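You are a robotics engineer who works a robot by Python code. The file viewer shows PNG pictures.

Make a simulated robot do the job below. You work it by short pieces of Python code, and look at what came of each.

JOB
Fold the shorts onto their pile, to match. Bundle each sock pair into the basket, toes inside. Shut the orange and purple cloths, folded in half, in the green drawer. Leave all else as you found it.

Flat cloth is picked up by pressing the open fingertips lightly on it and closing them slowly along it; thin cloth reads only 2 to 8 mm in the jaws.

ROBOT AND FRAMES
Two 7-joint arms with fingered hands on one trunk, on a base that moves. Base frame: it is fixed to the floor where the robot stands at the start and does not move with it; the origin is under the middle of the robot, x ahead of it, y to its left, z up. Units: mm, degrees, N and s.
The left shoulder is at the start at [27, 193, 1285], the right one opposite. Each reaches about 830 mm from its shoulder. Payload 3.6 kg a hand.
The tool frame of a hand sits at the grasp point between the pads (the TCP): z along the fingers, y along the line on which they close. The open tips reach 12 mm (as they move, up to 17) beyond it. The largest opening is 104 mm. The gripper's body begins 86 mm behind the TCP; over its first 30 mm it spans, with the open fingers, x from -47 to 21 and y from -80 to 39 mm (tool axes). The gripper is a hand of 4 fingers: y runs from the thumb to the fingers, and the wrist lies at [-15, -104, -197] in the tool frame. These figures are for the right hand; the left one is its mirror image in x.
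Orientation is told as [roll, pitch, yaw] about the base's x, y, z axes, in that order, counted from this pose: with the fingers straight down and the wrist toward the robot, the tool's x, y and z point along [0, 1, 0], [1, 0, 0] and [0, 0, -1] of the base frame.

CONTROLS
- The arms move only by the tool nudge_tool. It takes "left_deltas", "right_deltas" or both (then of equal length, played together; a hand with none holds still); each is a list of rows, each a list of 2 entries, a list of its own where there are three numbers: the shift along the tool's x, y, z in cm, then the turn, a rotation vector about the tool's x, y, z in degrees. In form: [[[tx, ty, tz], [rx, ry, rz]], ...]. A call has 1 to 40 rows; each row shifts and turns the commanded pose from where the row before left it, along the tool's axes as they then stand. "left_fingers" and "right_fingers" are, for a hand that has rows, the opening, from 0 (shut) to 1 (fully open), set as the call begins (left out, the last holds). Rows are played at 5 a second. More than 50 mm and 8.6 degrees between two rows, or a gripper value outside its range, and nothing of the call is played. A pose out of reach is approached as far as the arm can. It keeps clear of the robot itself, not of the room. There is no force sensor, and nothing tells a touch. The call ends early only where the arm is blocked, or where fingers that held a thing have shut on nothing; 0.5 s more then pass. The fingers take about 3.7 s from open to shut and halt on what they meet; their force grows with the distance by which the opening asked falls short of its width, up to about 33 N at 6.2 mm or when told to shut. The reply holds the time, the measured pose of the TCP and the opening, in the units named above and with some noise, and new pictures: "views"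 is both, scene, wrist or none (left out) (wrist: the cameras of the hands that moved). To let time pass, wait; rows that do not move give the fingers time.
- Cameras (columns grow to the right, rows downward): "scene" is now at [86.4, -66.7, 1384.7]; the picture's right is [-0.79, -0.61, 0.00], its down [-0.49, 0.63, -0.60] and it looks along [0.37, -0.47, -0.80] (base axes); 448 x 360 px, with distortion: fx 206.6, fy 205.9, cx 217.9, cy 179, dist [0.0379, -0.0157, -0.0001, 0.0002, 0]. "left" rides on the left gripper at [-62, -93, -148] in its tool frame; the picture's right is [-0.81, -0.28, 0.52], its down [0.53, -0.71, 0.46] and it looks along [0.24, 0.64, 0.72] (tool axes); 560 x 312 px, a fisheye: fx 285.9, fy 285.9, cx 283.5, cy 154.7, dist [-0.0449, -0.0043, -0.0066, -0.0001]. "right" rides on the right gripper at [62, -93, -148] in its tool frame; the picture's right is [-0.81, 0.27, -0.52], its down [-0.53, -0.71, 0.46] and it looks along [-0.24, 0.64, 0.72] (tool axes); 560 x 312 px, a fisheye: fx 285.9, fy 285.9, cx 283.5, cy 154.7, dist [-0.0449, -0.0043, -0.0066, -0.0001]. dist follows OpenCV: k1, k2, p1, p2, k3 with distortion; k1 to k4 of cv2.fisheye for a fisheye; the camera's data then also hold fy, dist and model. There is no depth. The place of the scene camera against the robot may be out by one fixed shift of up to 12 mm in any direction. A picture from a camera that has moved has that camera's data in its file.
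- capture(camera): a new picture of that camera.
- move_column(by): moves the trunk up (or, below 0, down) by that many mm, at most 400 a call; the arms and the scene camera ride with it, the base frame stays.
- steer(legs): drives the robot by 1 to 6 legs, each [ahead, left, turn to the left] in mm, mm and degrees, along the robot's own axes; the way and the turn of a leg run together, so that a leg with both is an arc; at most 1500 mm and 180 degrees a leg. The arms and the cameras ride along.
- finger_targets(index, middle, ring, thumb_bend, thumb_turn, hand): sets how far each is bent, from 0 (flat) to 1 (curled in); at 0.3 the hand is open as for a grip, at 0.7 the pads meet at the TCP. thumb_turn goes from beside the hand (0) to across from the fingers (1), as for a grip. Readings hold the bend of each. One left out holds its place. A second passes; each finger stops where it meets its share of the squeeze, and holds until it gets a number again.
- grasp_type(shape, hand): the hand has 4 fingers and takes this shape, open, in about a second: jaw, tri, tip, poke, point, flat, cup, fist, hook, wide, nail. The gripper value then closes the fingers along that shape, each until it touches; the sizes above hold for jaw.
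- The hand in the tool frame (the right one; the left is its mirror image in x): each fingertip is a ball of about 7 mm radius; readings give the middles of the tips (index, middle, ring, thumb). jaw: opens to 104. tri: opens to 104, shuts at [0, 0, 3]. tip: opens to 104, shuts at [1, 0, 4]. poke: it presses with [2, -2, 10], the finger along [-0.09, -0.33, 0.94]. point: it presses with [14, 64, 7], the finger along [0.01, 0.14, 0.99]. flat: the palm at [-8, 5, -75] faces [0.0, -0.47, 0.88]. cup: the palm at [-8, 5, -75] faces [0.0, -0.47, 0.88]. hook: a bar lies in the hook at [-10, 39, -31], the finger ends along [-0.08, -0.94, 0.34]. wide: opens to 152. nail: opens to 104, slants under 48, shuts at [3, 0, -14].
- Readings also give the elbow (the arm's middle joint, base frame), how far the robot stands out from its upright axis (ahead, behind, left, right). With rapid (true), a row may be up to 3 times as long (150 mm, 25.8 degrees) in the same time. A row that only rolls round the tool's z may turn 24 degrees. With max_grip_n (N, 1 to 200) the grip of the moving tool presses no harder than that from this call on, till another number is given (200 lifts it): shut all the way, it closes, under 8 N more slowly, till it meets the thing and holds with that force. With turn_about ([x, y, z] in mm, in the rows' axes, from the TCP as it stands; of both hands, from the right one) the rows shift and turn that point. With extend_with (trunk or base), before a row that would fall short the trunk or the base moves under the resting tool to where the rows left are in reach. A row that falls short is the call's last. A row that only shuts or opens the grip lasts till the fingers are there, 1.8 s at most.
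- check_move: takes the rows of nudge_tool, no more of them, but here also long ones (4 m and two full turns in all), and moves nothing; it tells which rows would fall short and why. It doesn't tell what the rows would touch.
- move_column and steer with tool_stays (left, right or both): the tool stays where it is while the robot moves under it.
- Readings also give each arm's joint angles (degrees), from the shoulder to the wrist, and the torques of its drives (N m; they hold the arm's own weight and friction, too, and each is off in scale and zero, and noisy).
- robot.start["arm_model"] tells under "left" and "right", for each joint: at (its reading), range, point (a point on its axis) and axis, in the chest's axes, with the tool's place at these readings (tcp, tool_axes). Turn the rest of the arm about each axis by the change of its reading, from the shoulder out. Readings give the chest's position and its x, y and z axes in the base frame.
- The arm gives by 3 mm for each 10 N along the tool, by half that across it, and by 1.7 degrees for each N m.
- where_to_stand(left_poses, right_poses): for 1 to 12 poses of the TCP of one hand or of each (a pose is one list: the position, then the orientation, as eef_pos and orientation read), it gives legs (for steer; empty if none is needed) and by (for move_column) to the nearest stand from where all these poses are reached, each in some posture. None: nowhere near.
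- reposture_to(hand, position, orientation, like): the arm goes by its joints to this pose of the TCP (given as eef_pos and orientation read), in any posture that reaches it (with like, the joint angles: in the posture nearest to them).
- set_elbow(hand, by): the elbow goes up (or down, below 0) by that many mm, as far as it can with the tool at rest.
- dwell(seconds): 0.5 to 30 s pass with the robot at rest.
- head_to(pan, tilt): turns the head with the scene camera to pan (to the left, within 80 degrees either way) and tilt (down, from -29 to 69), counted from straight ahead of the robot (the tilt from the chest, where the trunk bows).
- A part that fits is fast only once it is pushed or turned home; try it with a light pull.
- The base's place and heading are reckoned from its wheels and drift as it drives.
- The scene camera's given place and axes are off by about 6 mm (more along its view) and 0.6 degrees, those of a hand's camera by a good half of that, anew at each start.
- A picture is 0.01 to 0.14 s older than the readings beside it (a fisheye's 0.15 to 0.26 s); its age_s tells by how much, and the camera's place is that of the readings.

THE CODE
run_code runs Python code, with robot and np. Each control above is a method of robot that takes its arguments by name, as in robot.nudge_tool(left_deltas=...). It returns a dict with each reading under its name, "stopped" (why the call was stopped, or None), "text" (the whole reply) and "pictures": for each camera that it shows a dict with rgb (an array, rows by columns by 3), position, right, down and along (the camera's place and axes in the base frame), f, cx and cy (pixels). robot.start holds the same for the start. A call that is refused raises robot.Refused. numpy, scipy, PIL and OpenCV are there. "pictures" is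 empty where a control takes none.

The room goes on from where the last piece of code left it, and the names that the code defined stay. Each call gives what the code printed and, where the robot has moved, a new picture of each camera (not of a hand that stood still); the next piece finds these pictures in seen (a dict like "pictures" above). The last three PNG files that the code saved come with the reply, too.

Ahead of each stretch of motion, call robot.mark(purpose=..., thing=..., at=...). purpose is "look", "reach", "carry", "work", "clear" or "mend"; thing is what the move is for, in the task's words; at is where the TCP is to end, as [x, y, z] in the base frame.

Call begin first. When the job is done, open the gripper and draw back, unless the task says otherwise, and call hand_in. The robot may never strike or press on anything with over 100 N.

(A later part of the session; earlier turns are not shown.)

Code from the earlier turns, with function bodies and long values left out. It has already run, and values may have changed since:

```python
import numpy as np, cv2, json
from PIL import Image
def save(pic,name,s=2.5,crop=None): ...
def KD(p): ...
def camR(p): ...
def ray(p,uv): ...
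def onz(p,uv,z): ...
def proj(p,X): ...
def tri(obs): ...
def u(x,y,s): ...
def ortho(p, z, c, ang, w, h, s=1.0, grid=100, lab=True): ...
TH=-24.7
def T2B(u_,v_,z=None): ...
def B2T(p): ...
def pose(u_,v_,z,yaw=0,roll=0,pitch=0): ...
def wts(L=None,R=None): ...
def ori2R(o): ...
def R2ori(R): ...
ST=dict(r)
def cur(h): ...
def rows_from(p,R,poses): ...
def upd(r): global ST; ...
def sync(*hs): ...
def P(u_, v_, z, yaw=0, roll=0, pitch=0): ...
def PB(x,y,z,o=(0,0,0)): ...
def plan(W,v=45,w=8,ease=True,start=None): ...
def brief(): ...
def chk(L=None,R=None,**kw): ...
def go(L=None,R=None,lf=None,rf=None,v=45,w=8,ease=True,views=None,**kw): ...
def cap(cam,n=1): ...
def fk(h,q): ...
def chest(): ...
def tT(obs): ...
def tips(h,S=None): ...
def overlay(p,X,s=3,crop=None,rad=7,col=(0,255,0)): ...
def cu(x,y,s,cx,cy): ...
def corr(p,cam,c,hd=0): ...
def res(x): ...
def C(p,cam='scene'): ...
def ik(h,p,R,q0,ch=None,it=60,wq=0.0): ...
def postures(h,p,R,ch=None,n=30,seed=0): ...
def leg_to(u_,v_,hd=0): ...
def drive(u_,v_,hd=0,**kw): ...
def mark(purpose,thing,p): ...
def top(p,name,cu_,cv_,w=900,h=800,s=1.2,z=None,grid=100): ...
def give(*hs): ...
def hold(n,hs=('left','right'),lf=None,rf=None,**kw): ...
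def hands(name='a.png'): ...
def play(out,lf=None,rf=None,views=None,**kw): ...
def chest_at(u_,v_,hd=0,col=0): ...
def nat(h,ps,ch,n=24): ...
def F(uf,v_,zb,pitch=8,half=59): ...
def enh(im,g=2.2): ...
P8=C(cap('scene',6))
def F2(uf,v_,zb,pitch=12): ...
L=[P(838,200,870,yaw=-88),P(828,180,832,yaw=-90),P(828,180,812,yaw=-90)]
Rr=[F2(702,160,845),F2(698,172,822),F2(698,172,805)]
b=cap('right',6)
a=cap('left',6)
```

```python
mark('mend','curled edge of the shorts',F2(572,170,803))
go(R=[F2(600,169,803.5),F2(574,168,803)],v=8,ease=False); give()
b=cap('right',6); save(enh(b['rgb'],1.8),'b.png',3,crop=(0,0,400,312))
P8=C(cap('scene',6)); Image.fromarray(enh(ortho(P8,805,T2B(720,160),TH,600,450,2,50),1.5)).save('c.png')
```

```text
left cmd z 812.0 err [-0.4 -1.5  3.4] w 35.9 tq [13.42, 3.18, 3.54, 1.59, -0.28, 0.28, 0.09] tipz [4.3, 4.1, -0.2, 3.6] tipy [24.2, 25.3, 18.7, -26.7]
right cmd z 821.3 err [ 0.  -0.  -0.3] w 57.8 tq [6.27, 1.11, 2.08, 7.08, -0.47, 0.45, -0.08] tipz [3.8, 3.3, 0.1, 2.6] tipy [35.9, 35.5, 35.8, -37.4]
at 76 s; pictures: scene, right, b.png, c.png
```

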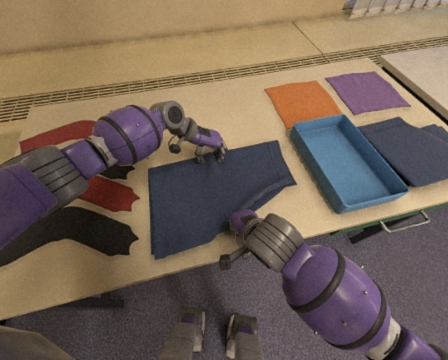

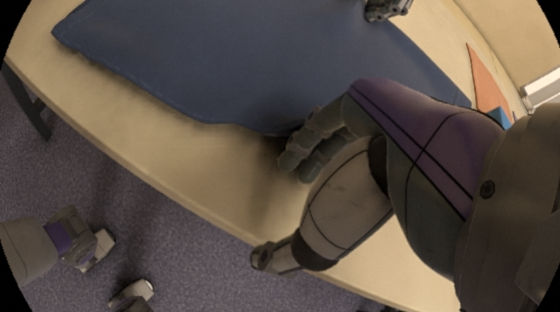

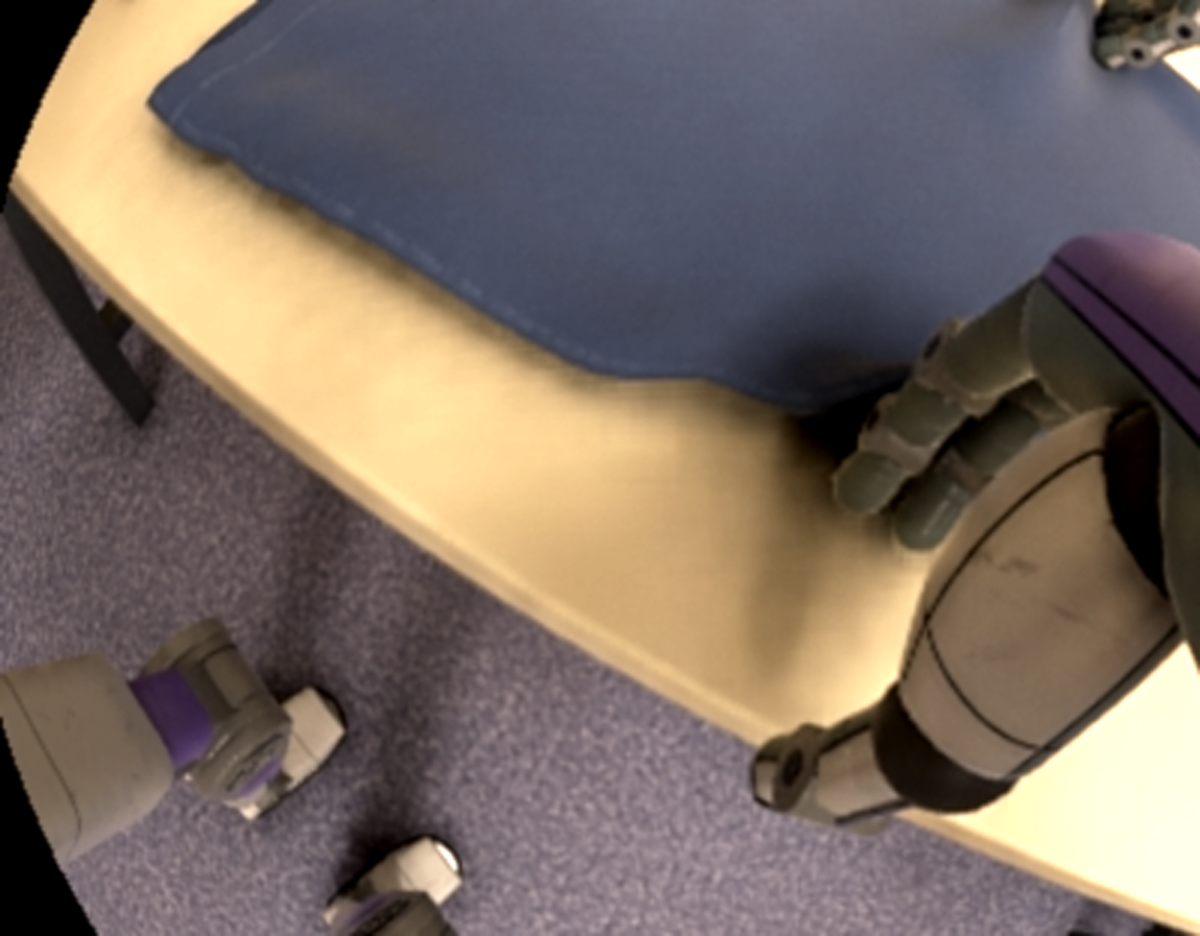

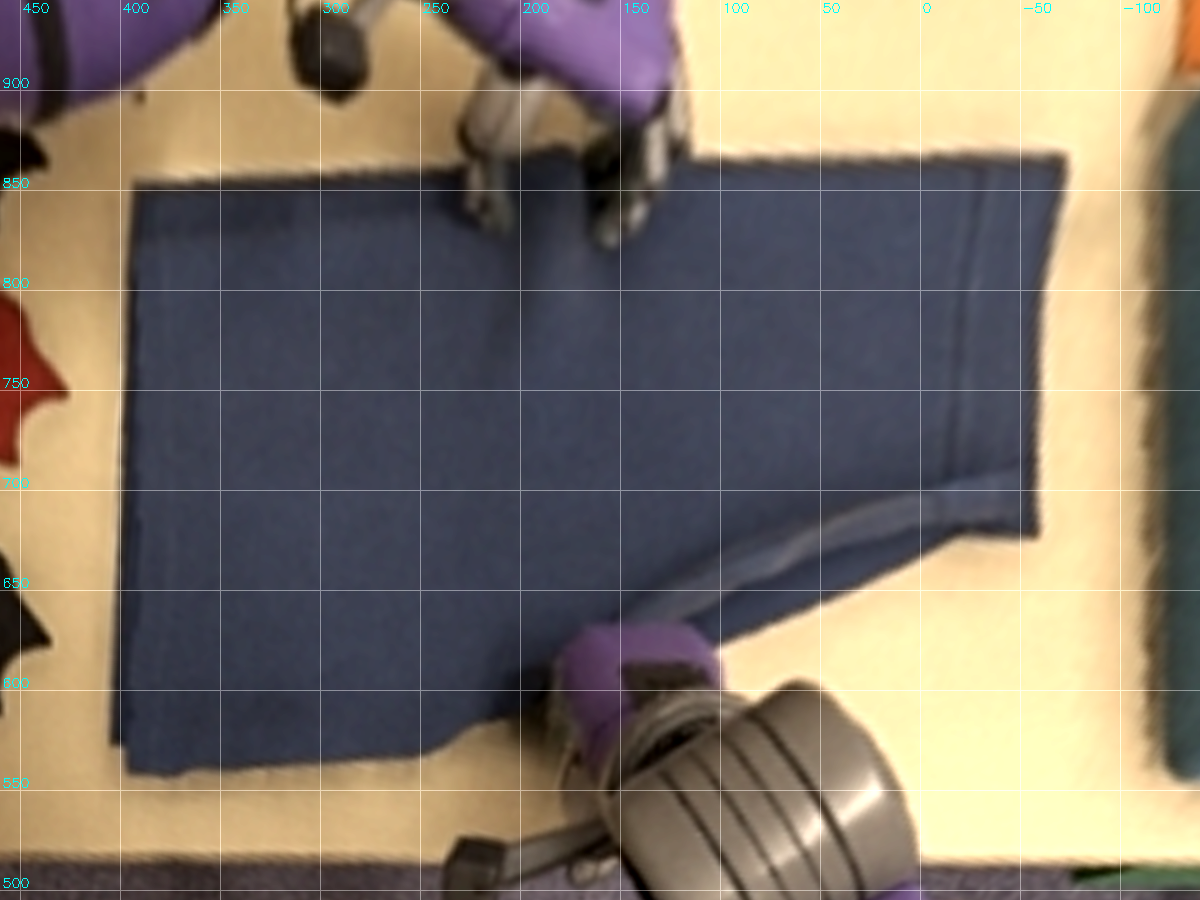

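```python
mark('mend','curled edge of the shorts',F2(712,35,835))
go(R=[F2(572,160,835),F2(640,100,850),F2(712,35,838)],v=32); give()
b=C(cap('right',6),'right'); save(enh(b['rgb'],1.8),'b.png',3,crop=(0,0,420,312))
a=cap('left',6); save(enh(a['rgb'],1.8),'a.png',3.5,crop=(260,0,560,200))
Image.fromarray(enh(ortho(b,808,T2B(680,60),TH,320,220,3.5,20),1.6)).save('c.png')
```

```text
left cmd z 812.0 err [-0.3 -1.6  3.3] w 35.9 tq [13.71, 3.38, 3.42, 1.0, -0.32, 0.22, 0.05] tipz [4.3, 4.1, -0.2, 3.6] tipy [24.2, 25.3, 18.7, -26.7]
right cmd z 856.3 err [ 0.5  0.2 -0.5] w 57.8 tq [14.72, 2.42, 4.12, 6.64, -0.34, 0.57, -0.04] tipz [3.8, 3.3, 0.1, 2.6] tipy [35.9, 35.5, 35.8, -37.4]
at 78 s; pictures: scene, right, b.png, a.png, c.png
```

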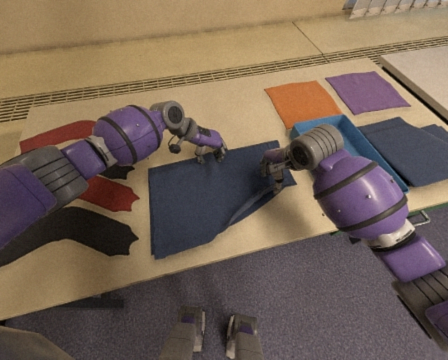

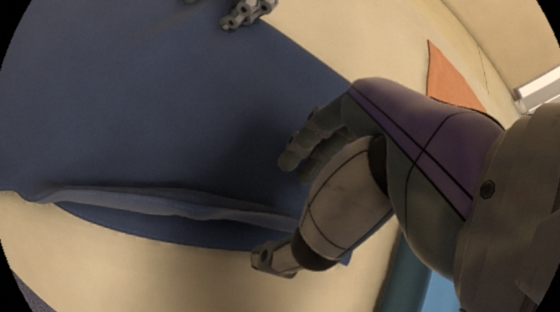

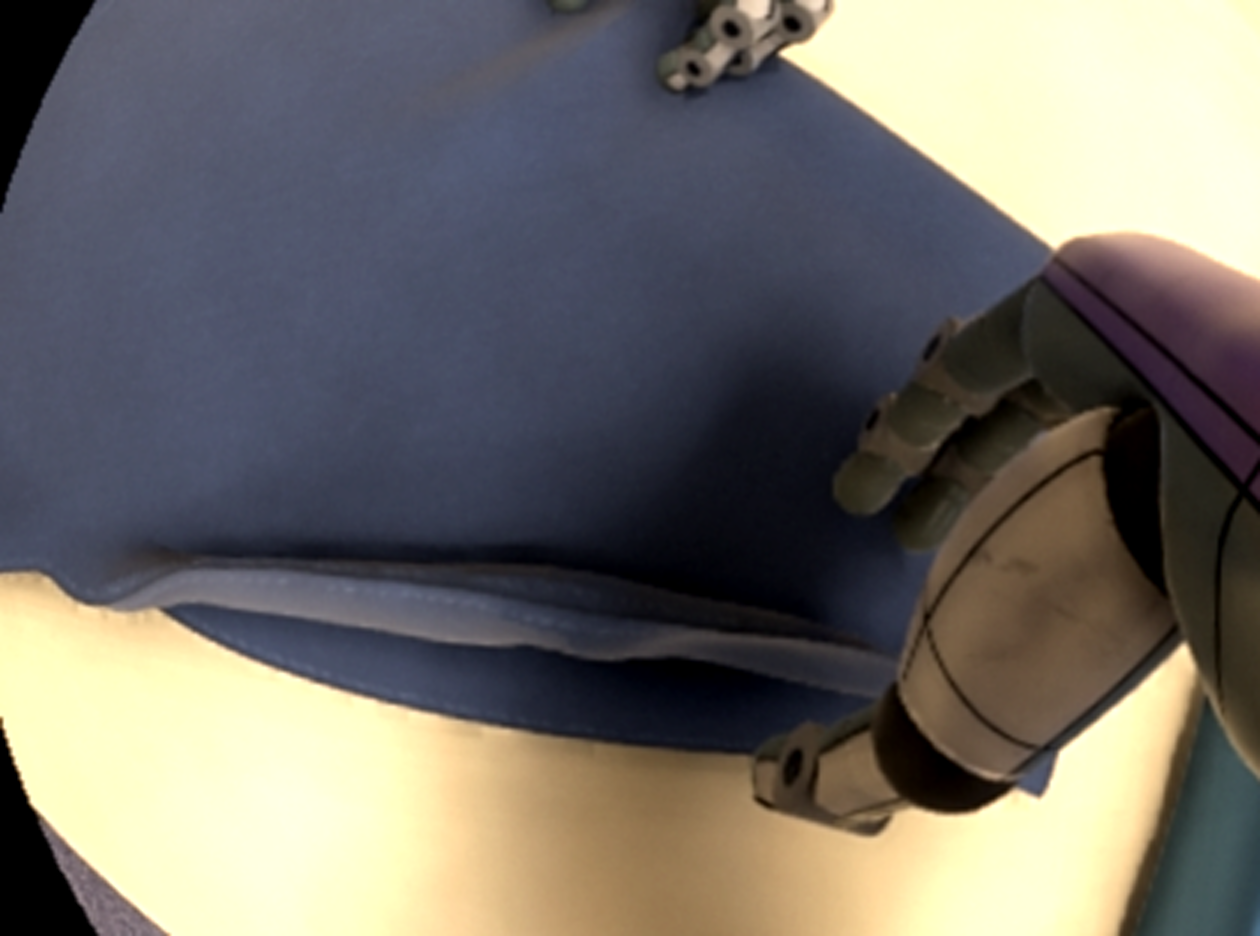

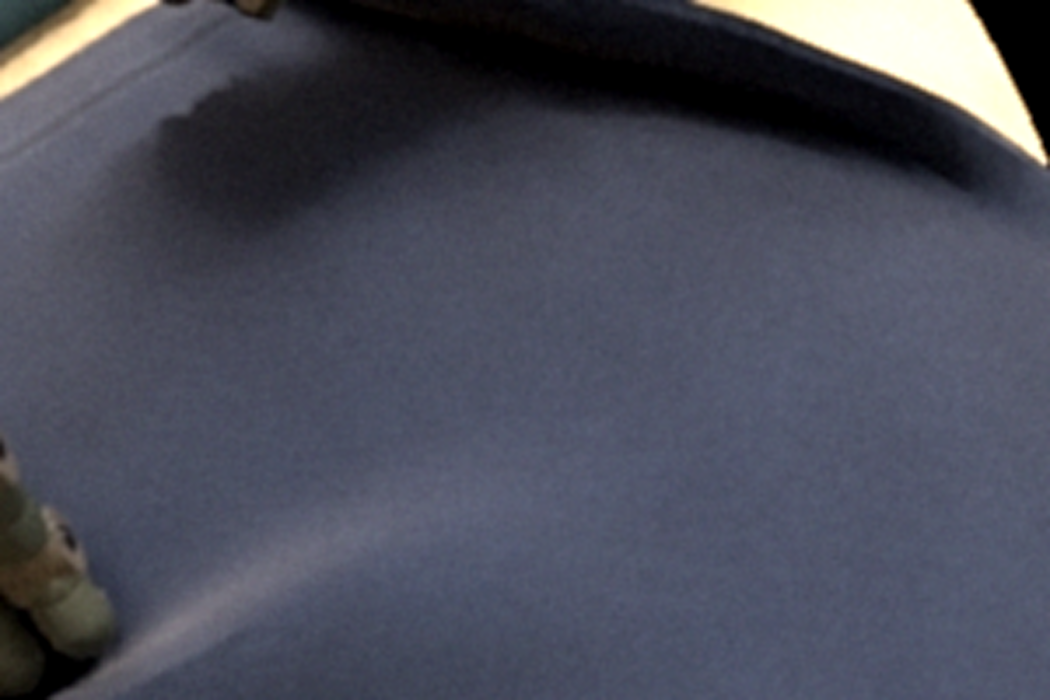

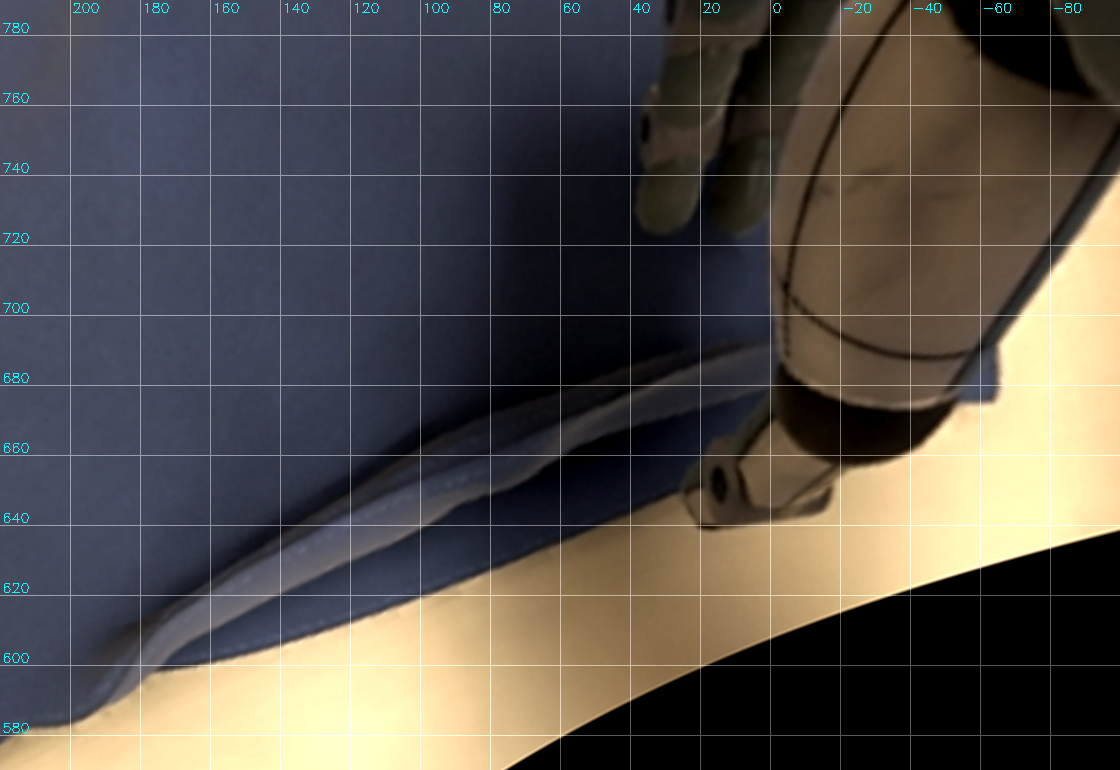

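```python
def F3(uf,vf,zb,yaw,pitch=12,half=35.5):
    a=np.radians(pitch); d=half*np.cos(a)-4*np.sin(a); y=np.radians(yaw)
    return P(uf-d*np.cos(y),vf-d*np.sin(y),zb+7+half*np.sin(a)+4*np.cos(a),pitch=pitch,yaw=yaw)
Rr=[F3(712,75,815,15),F3(700,76,804.5,18),F3(660,60,804,18),F3(605,38,803,18),F3(590,40,830,10)]
if chk(R=Rr,v=20):
    mark('mend','curled edge of the shorts',Rr[-1])
    go(R=Rr,v=[18,8,9,9,18],w=5); give()
b=C(cap('right',6),'right'); save(enh(b['rgb'],1.8),'b.png',3,crop=(0,0,420,312))
P8=C(cap('scene',6)); Image.fromarray(enh(ortho(P8,805,T2B(720,160),TH,600,450,2,50),1.5)).save('c.png')
```

```text
11 rows: every row is in reach
left cmd z 812.0 err [-1.  -1.8  3.4] w 35.7 tq [13.69, 4.44, 3.74, 1.04, -0.65, 0.43, 0.0] tipz [4.3, 3.6, -0.2, 3.6] tipy [24.2, 24.1, 18.7, -26.7]
right cmd z 848.3 err [ 0.7 -0.  -0.3] w 59.1 tq [7.68, 6.95, 3.49, 5.1, -0.09, -0.61, -0.2] tipz [4.1, 3.8, 0.1, 2.4] tipy [37.8, 36.6, 35.8, -36.0]
at 82 s; pictures: scene, right, b.png, c.png
```

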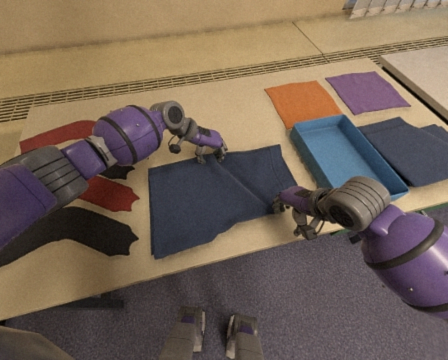

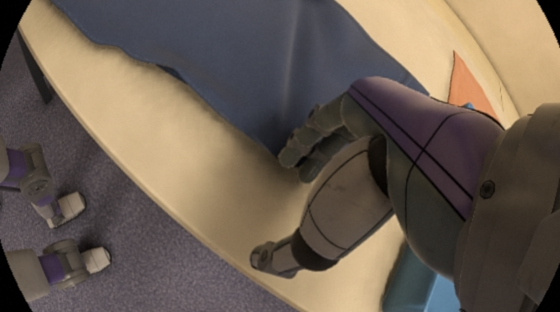

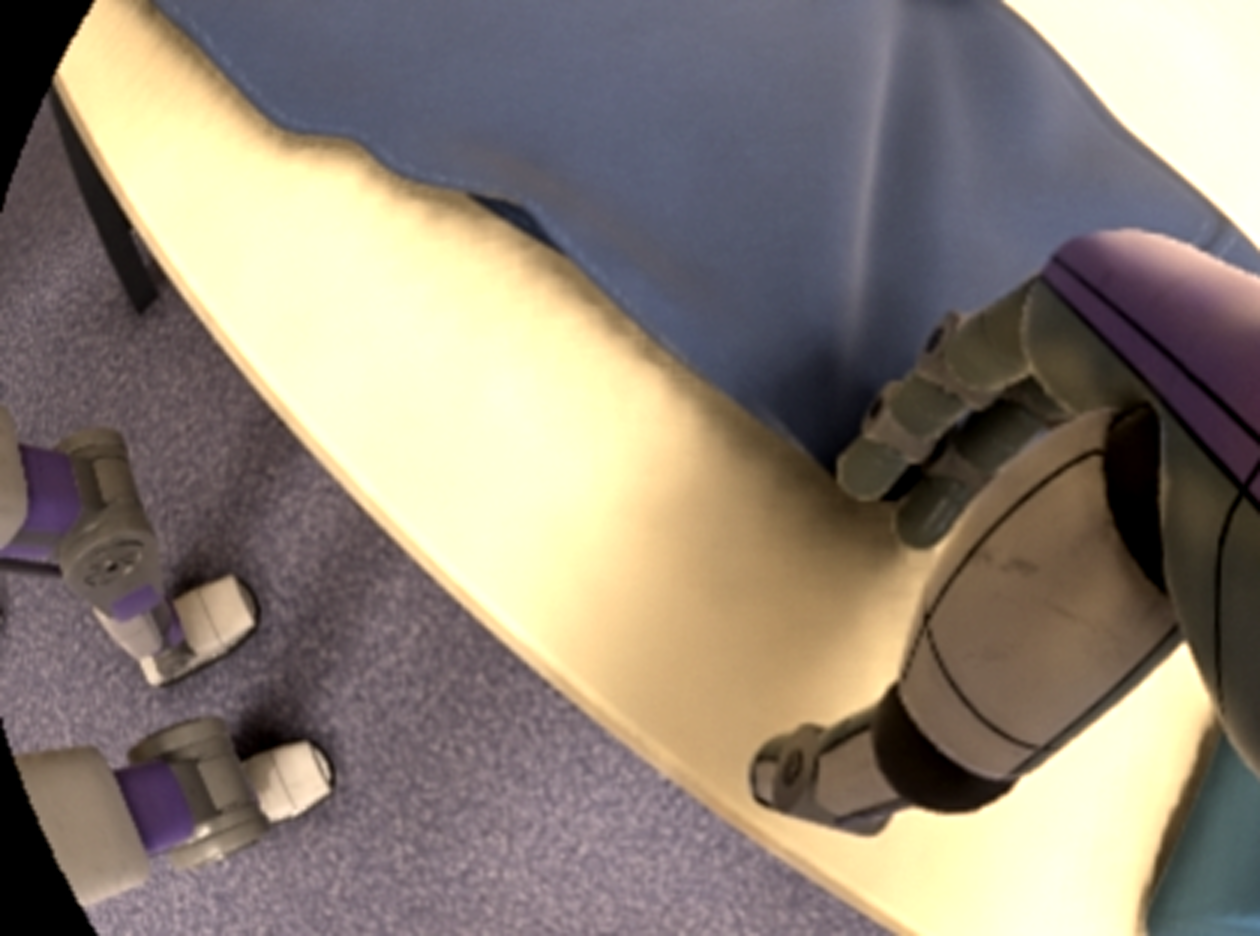

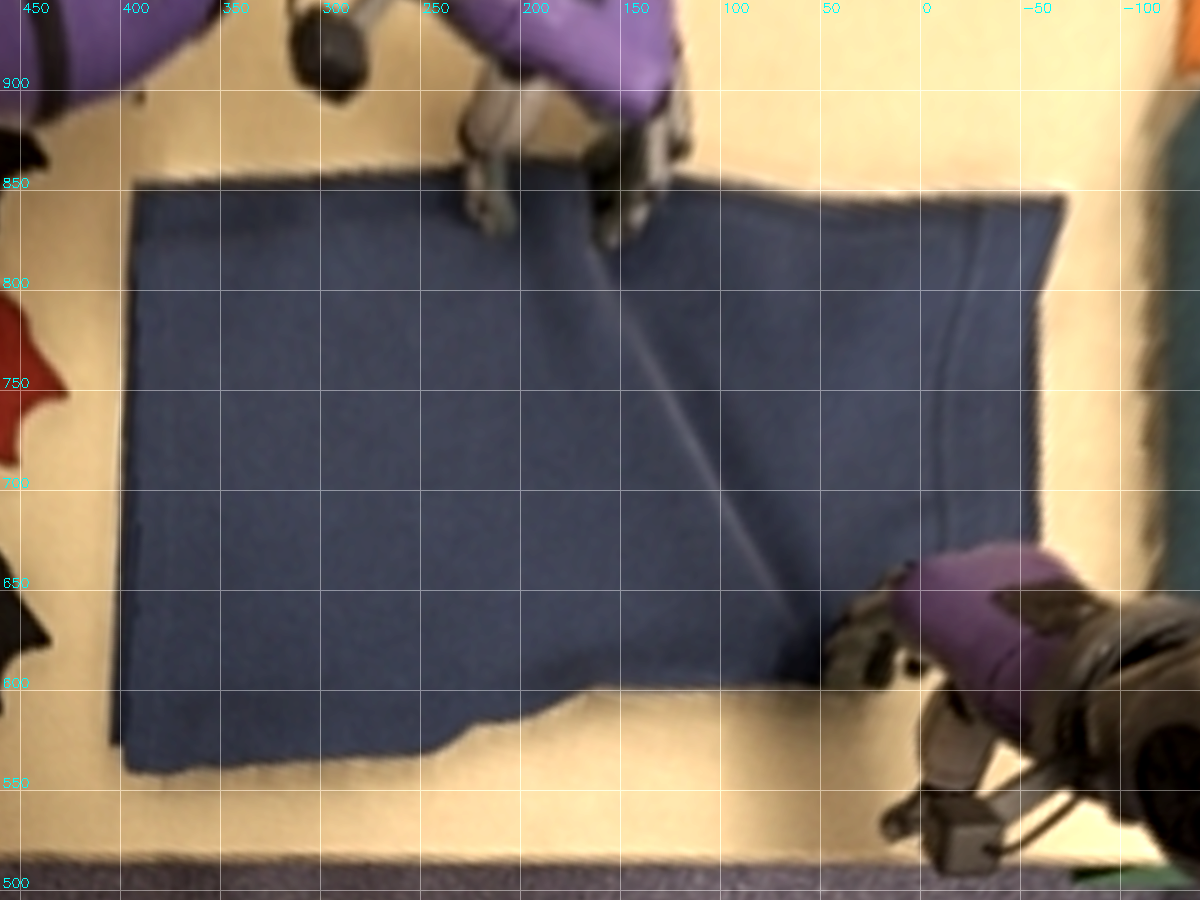

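```python
b=cap('right',10); save(enh(b['rgb'],2.2),'b.png',8,crop=(230,90,370,220))
save(enh(cap('scene',10)['rgb'],2),'c.png',10,crop=(230,140,340,245))
a=cap('left',8); save(enh(a['rgb'],1.8),'a.png',3.5,crop=(240,0,560,260))
print(B2T(tips('right')).round())
```

```text
[[592.  48. 836.]
 [594.  29. 837.]
 [597.  12. 841.]
 [522.  27. 853.]]
at 82 s; pictures: b.png, c.png, a.png
```

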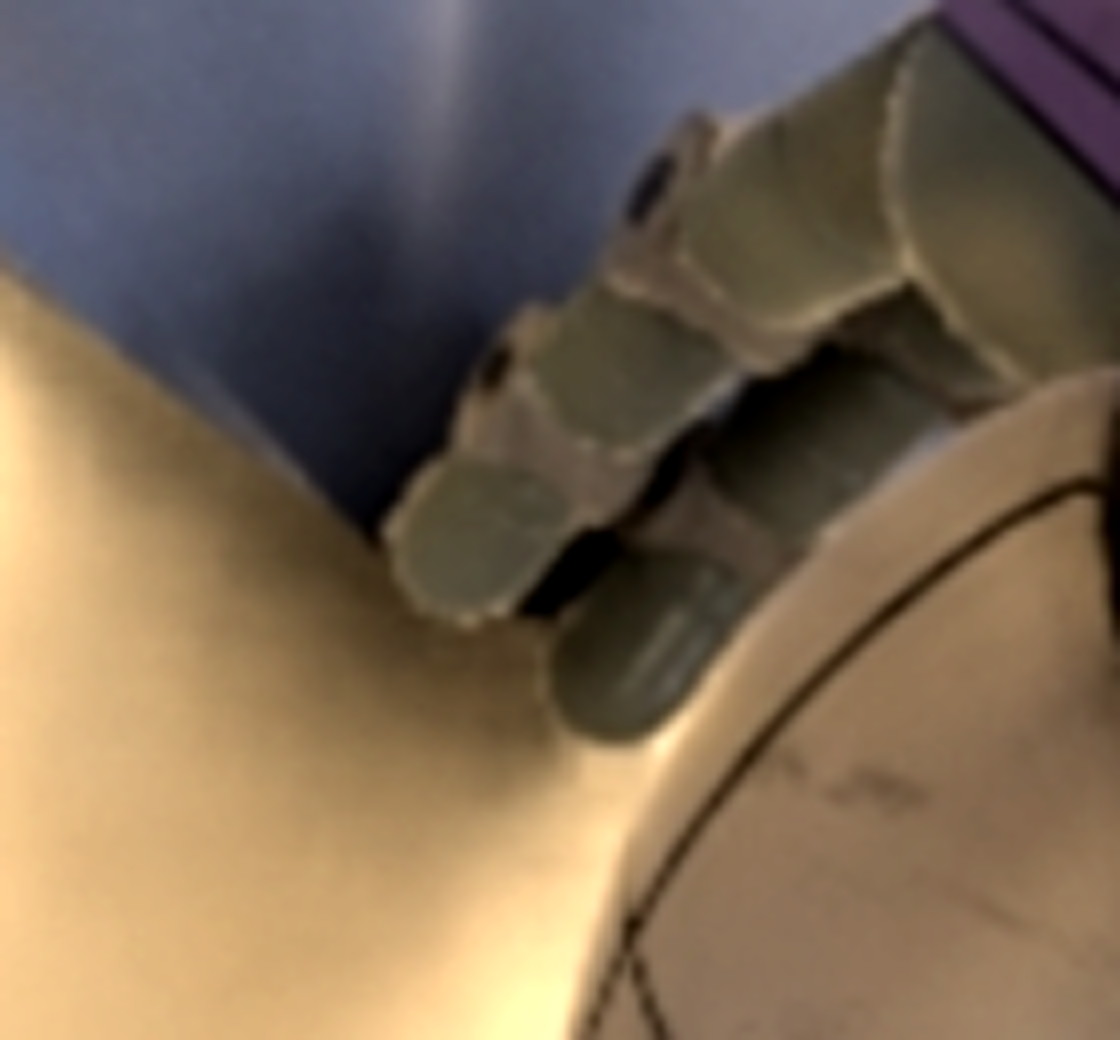

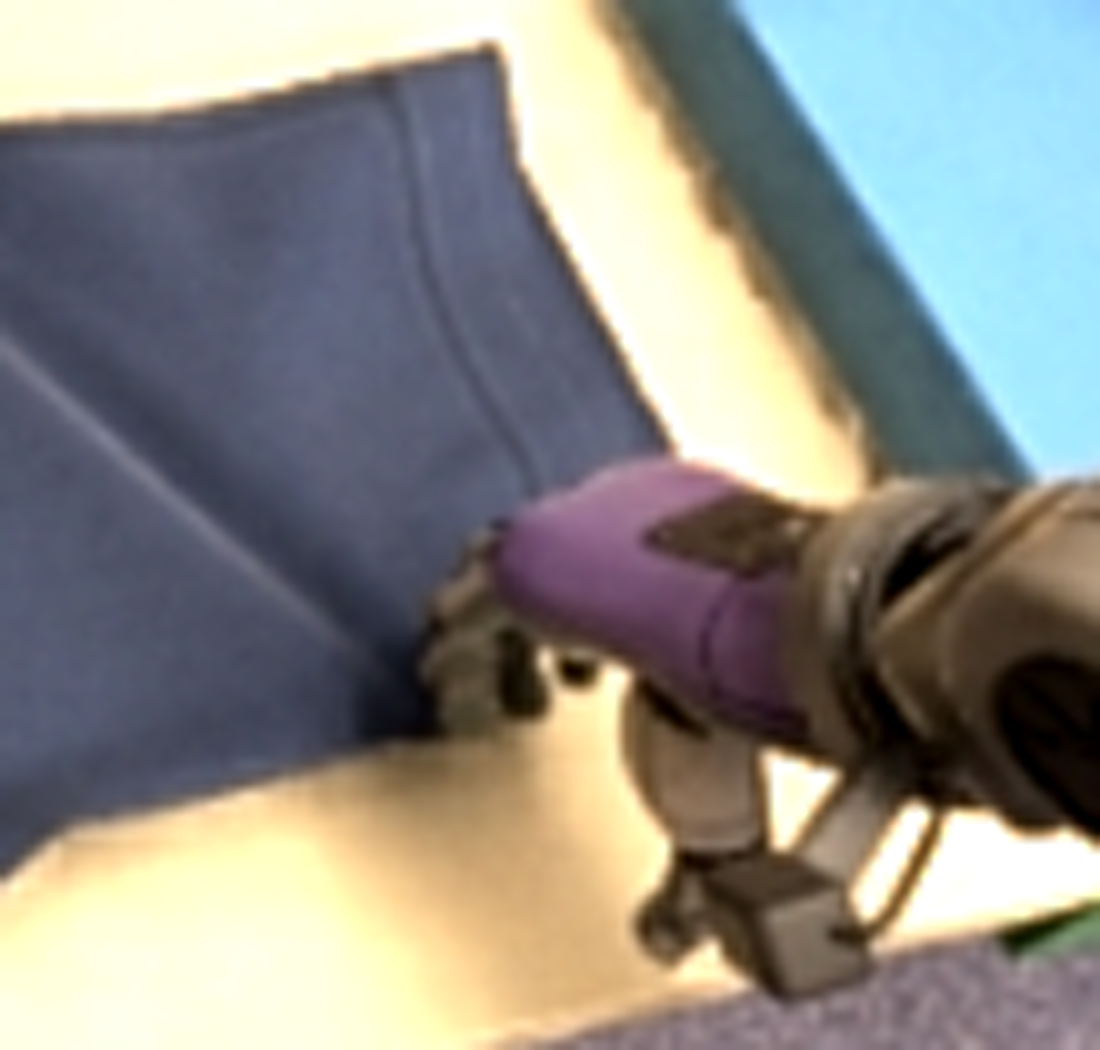

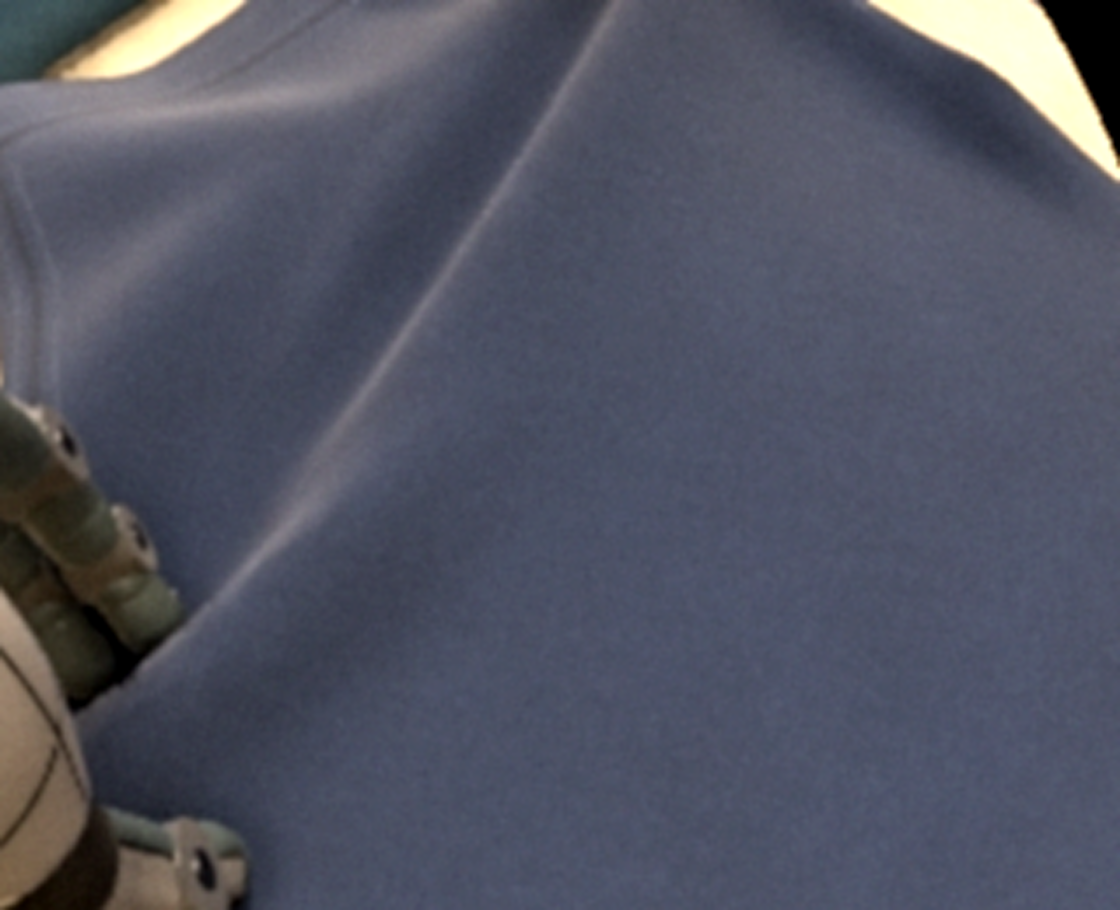

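```python
mark('mend','edge of the shorts caught between two fingers',F3(625,50,818,10))
go(R=[F3(622,50,820,10)],v=10); give('right'); print(ST['right_bend'])
r=upd(robot.finger_targets(index=0.33,hand='right')); print(r['stopped'],ST['right_bend'],ST['right_fingertips'])
b=cap('right',6); save(enh(b['rgb'],2),'b.png',4,crop=(100,0,420,260))
a=cap('left',8); save(enh(a['rgb'],1.8),'a.png',3,crop=(240,0,560,260))
```

```text
right cmd z 838.3 err [-0.4  0.1 -0.1] w 57.2 tq [10.63, 4.41, 3.97, 6.28, -0.28, 0.53, -0.06] tipz [3.7, 3.8, 0.1, 2.4] tipy [34.3, 36.6, 35.8, -36.0]
[0.49, 0.48, 0.48, 0.47, 1.0]
None [0.35, 0.48, 0.48, 0.46, 1.0] [[5.9, 52.3, 4.3], [-11.5, 36.6, 3.8], [-28.5, 35.8, 0.1], [-0.4, -36.0, 2.4]]
at 85 s; pictures: scene, right, b.png, a.png
```

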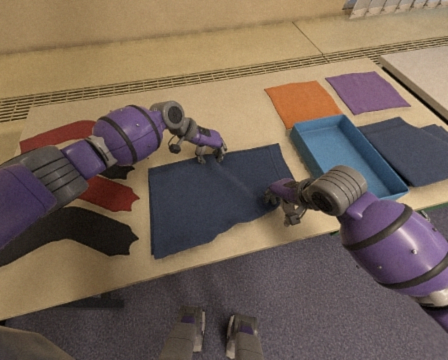

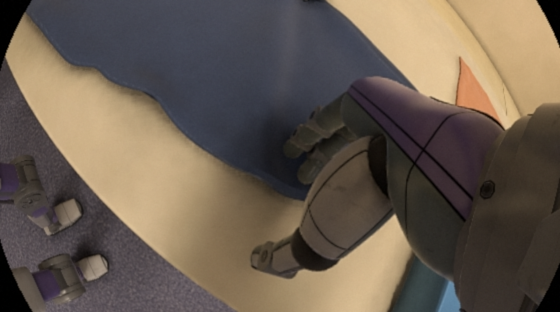

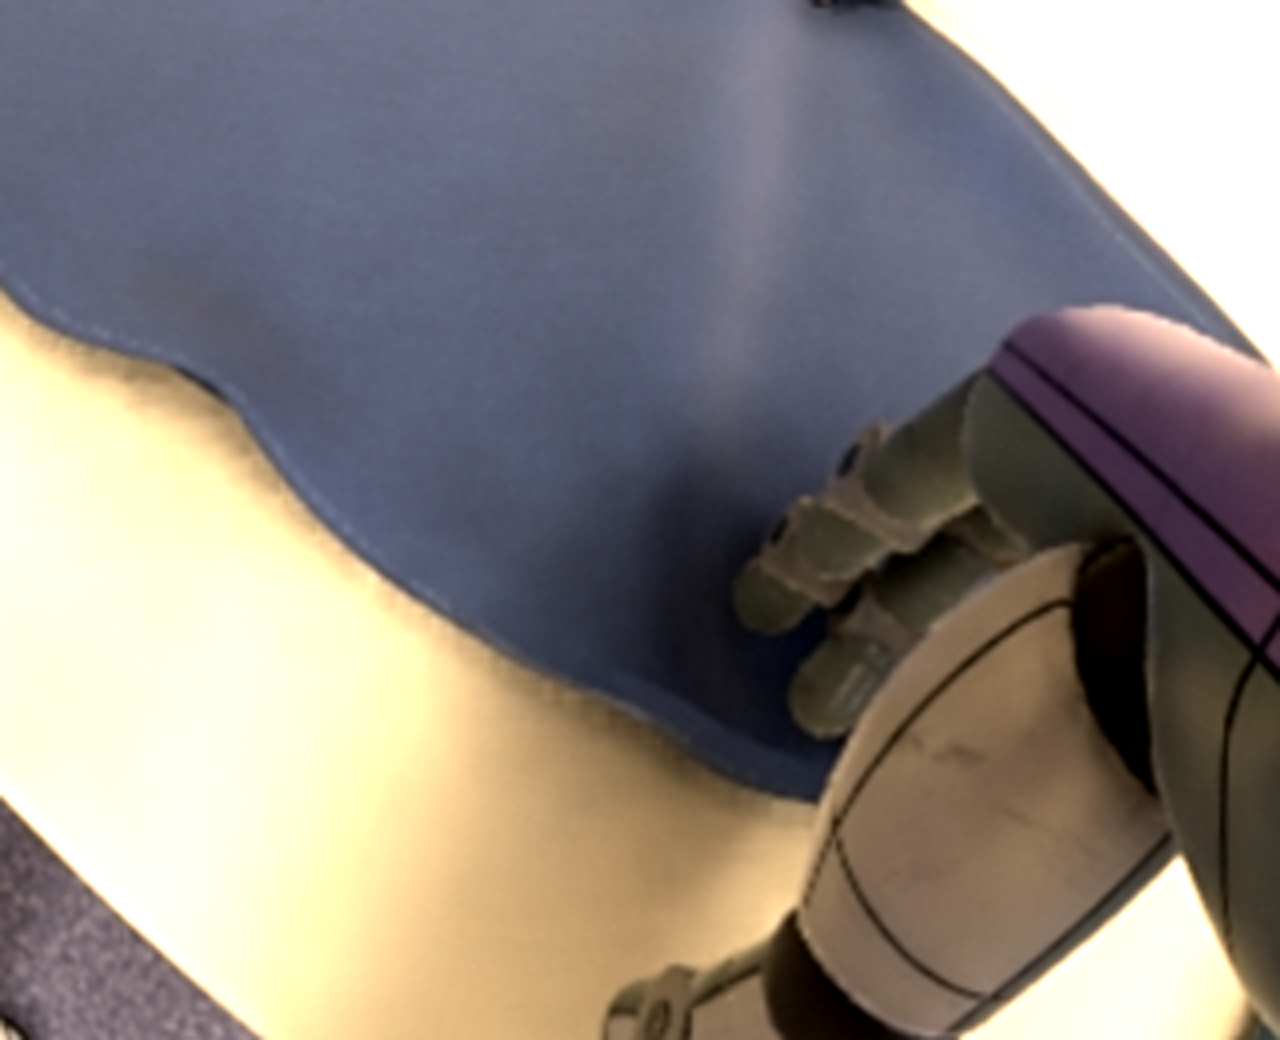

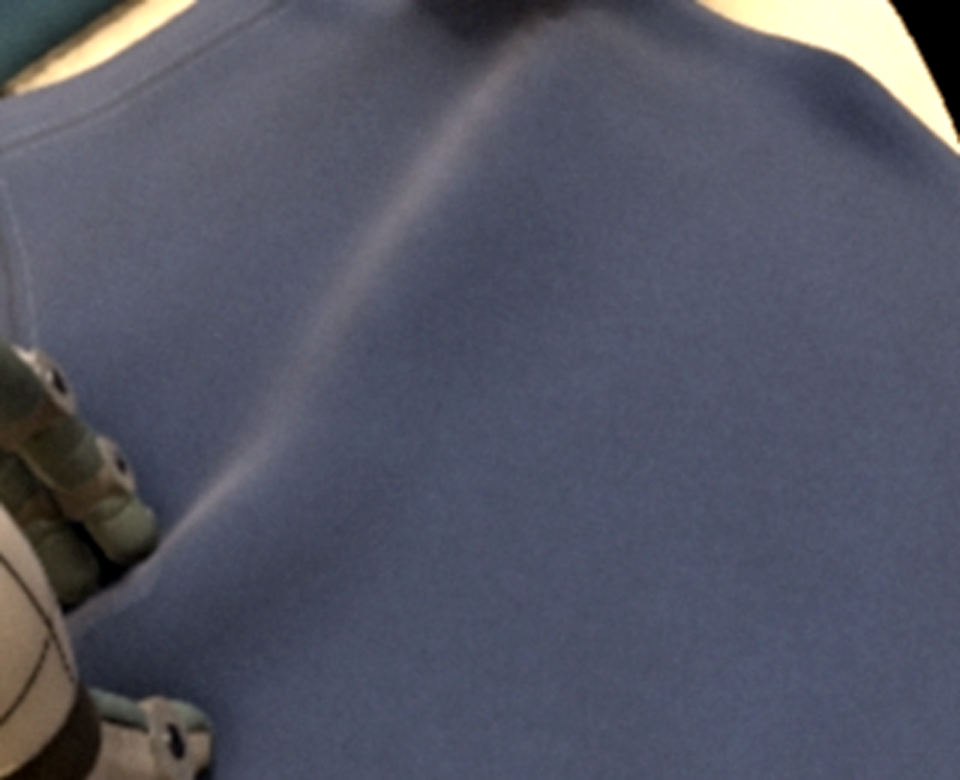

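```python
Rr=[P(592,60,865,yaw=0,pitch=8),P(605,140,872,yaw=-35),P(612,176,850,yaw=-58)]
if chk(R=Rr+[P(612,176,812,yaw=-58)],v=30):
    mark('reach','outer seam of the shorts',Rr[-1])
    go(R=Rr[:2],rf=.55,v=28); give('right')
P8=C(cap('scene',6)); Image.fromarray(enh(ortho(P8,805,T2B(720,160),TH,600,450,2,50),1.5)).save('c.png')
b=C(cap('right',6),'right');Image.fromarray(enh(ortho(b,805,T2B(720,160),TH,600,450,2,50),1.5)).save('b.png')
a=cap('left',8); save(enh(a['rgb'],1.8),'a.png',3,crop=(200,0,560,312))
```

```text
11 rows: every row is in reach
right cmd z 872.0 err [-0.   0.7  0.1] w 57.8 tq [7.72, -1.13, 1.48, 6.83, -0.75, 0.45, -0.11] tipz [3.8, 4.1, 0.1, 3.0] tipy [36.5, 35.1, 35.8, -37.3]
at 87 s; pictures: scene, right, c.png, b.png, a.png
```

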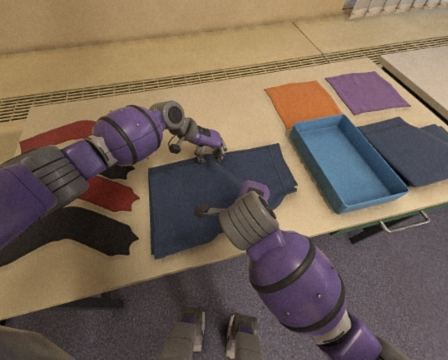

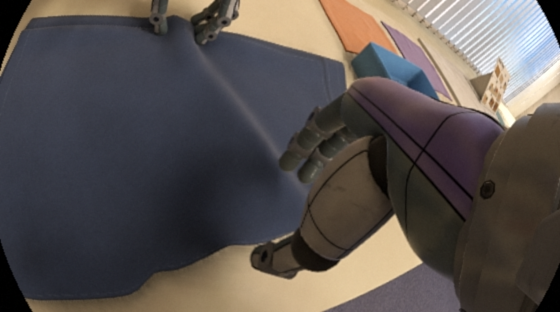

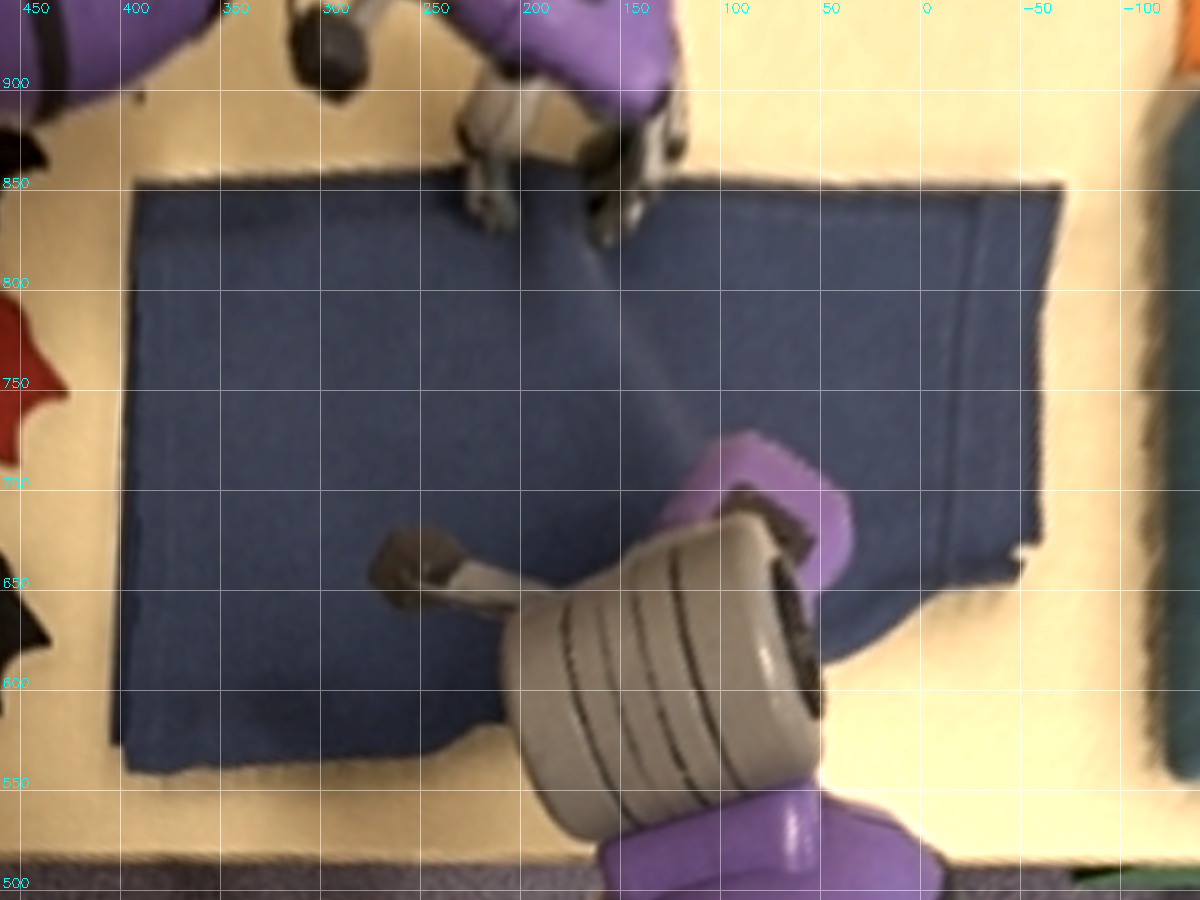

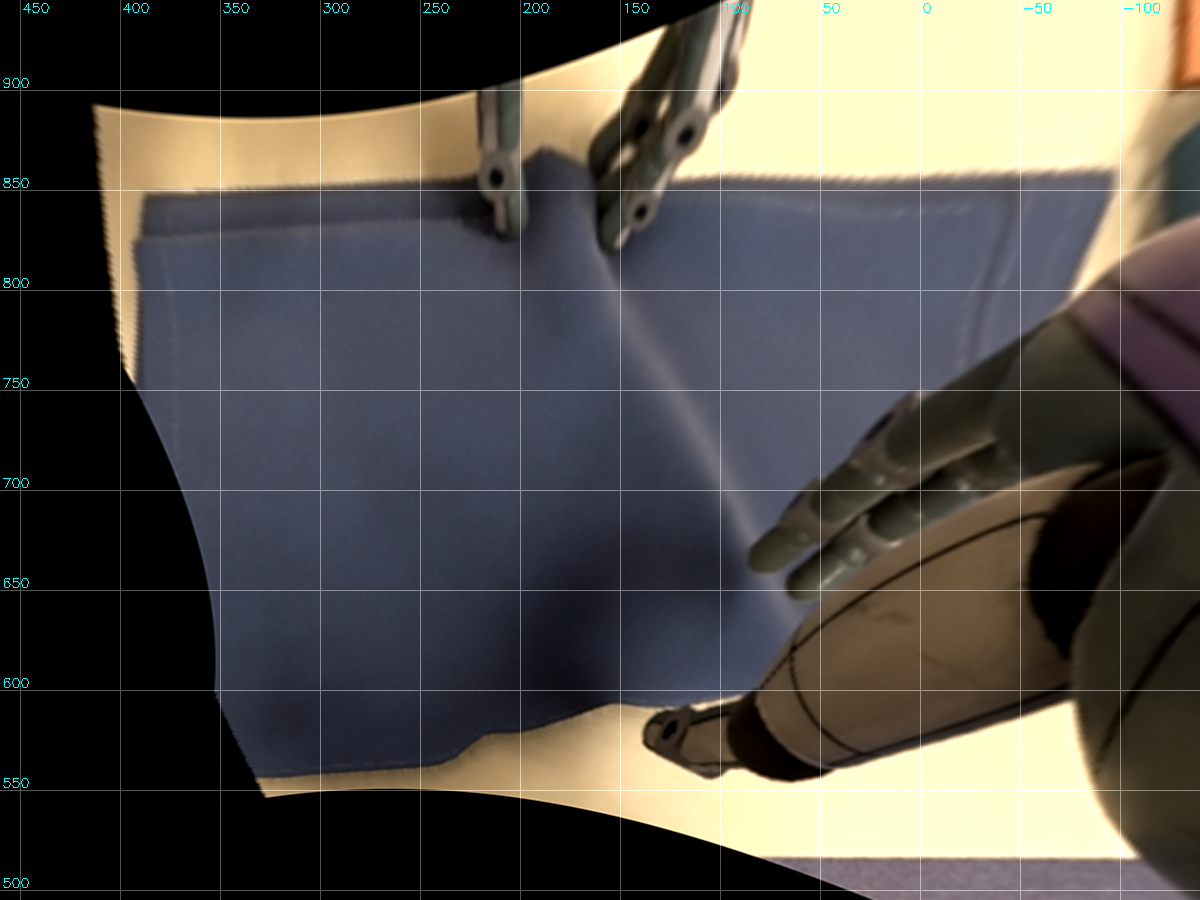

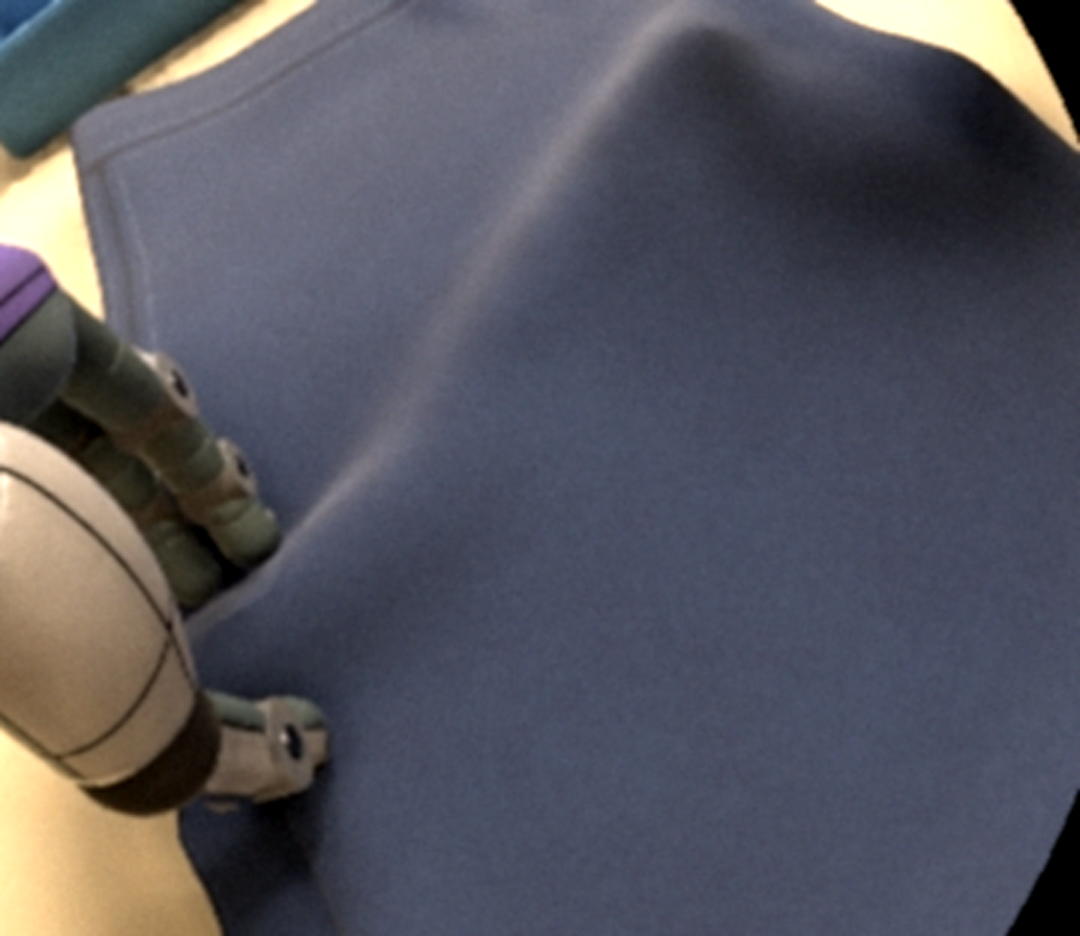

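```python
brief()
Rr=[P(622,178,850,yaw=-55),P(628,187,828,yaw=-60),P(628,187,812.5,yaw=-60)]
if chk(R=Rr,v=20):
    mark('reach','outer seam of the shorts',Rr[-1])
    go(R=Rr,v=[22,14,6],w=7); give()
    mark('work','pinch the shorts at the cross fold',Rr[-1])
    hold(11,lf=0,rf=0); give()
    hands()
```

```text
left T[827.9, 178.5, 815.4] o[-0.1, -0.5, -89.9] w33.2 j[56, 25, -55, 63, 77, -52, -51]
right T[605.0, 140.7, 872.1] o[0.1, 0.0, -34.9] w57.8 j[13, 11, -46, 123, -24, -94, 54]
base T[316.0, 296.0] hd -22.2 chest T[323.0, 294.0, 1291.0] tilt 13.6 trunk [-508.0, 28.0] out [570.0, 260.0, 380.0, 310.0] t=86.9
6 rows: every row is in reach
left cmd z 812.0 err [-0.3 -1.4  3.4] w 32.7 tq [13.15, 3.26, 2.81, 2.47, -0.15, 0.09, 0.17] tipz [4.1, 2.7, -0.6, 2.7] tipy [21.6, 22.7, 15.9, -25.3]
right cmd z 812.5 err [0.4 0.1 2.8] w 57.8 tq [6.0, -4.53, 1.01, 4.32, 0.29, 0.23, -0.13] tipz [3.8, 3.2, 0.1, 3.0] tipy [36.5, 35.2, 35.8, -37.3]
left cmd z 812.0 err [-1.2 -2.   4.2] w 4.0 tq [13.06, 4.51, 3.04, 0.55, -0.85, 0.37, 0.03] tipz [4.1, 2.8, 0.5, 1.8] tipy [9.0, 7.3, 3.8, -7.9]
right cmd z 812.5 err [ 2.9 -0.3  4.2] w 0.0 tq [1.58, -3.22, 0.26, 3.66, 1.27, -0.77, -0.23] tipz [4.6, 3.9, 1.1, 3.6] tipy [7.3, 4.1, 1.1, -11.6]
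at 94 s; pictures: scene, right, left, a.png
```

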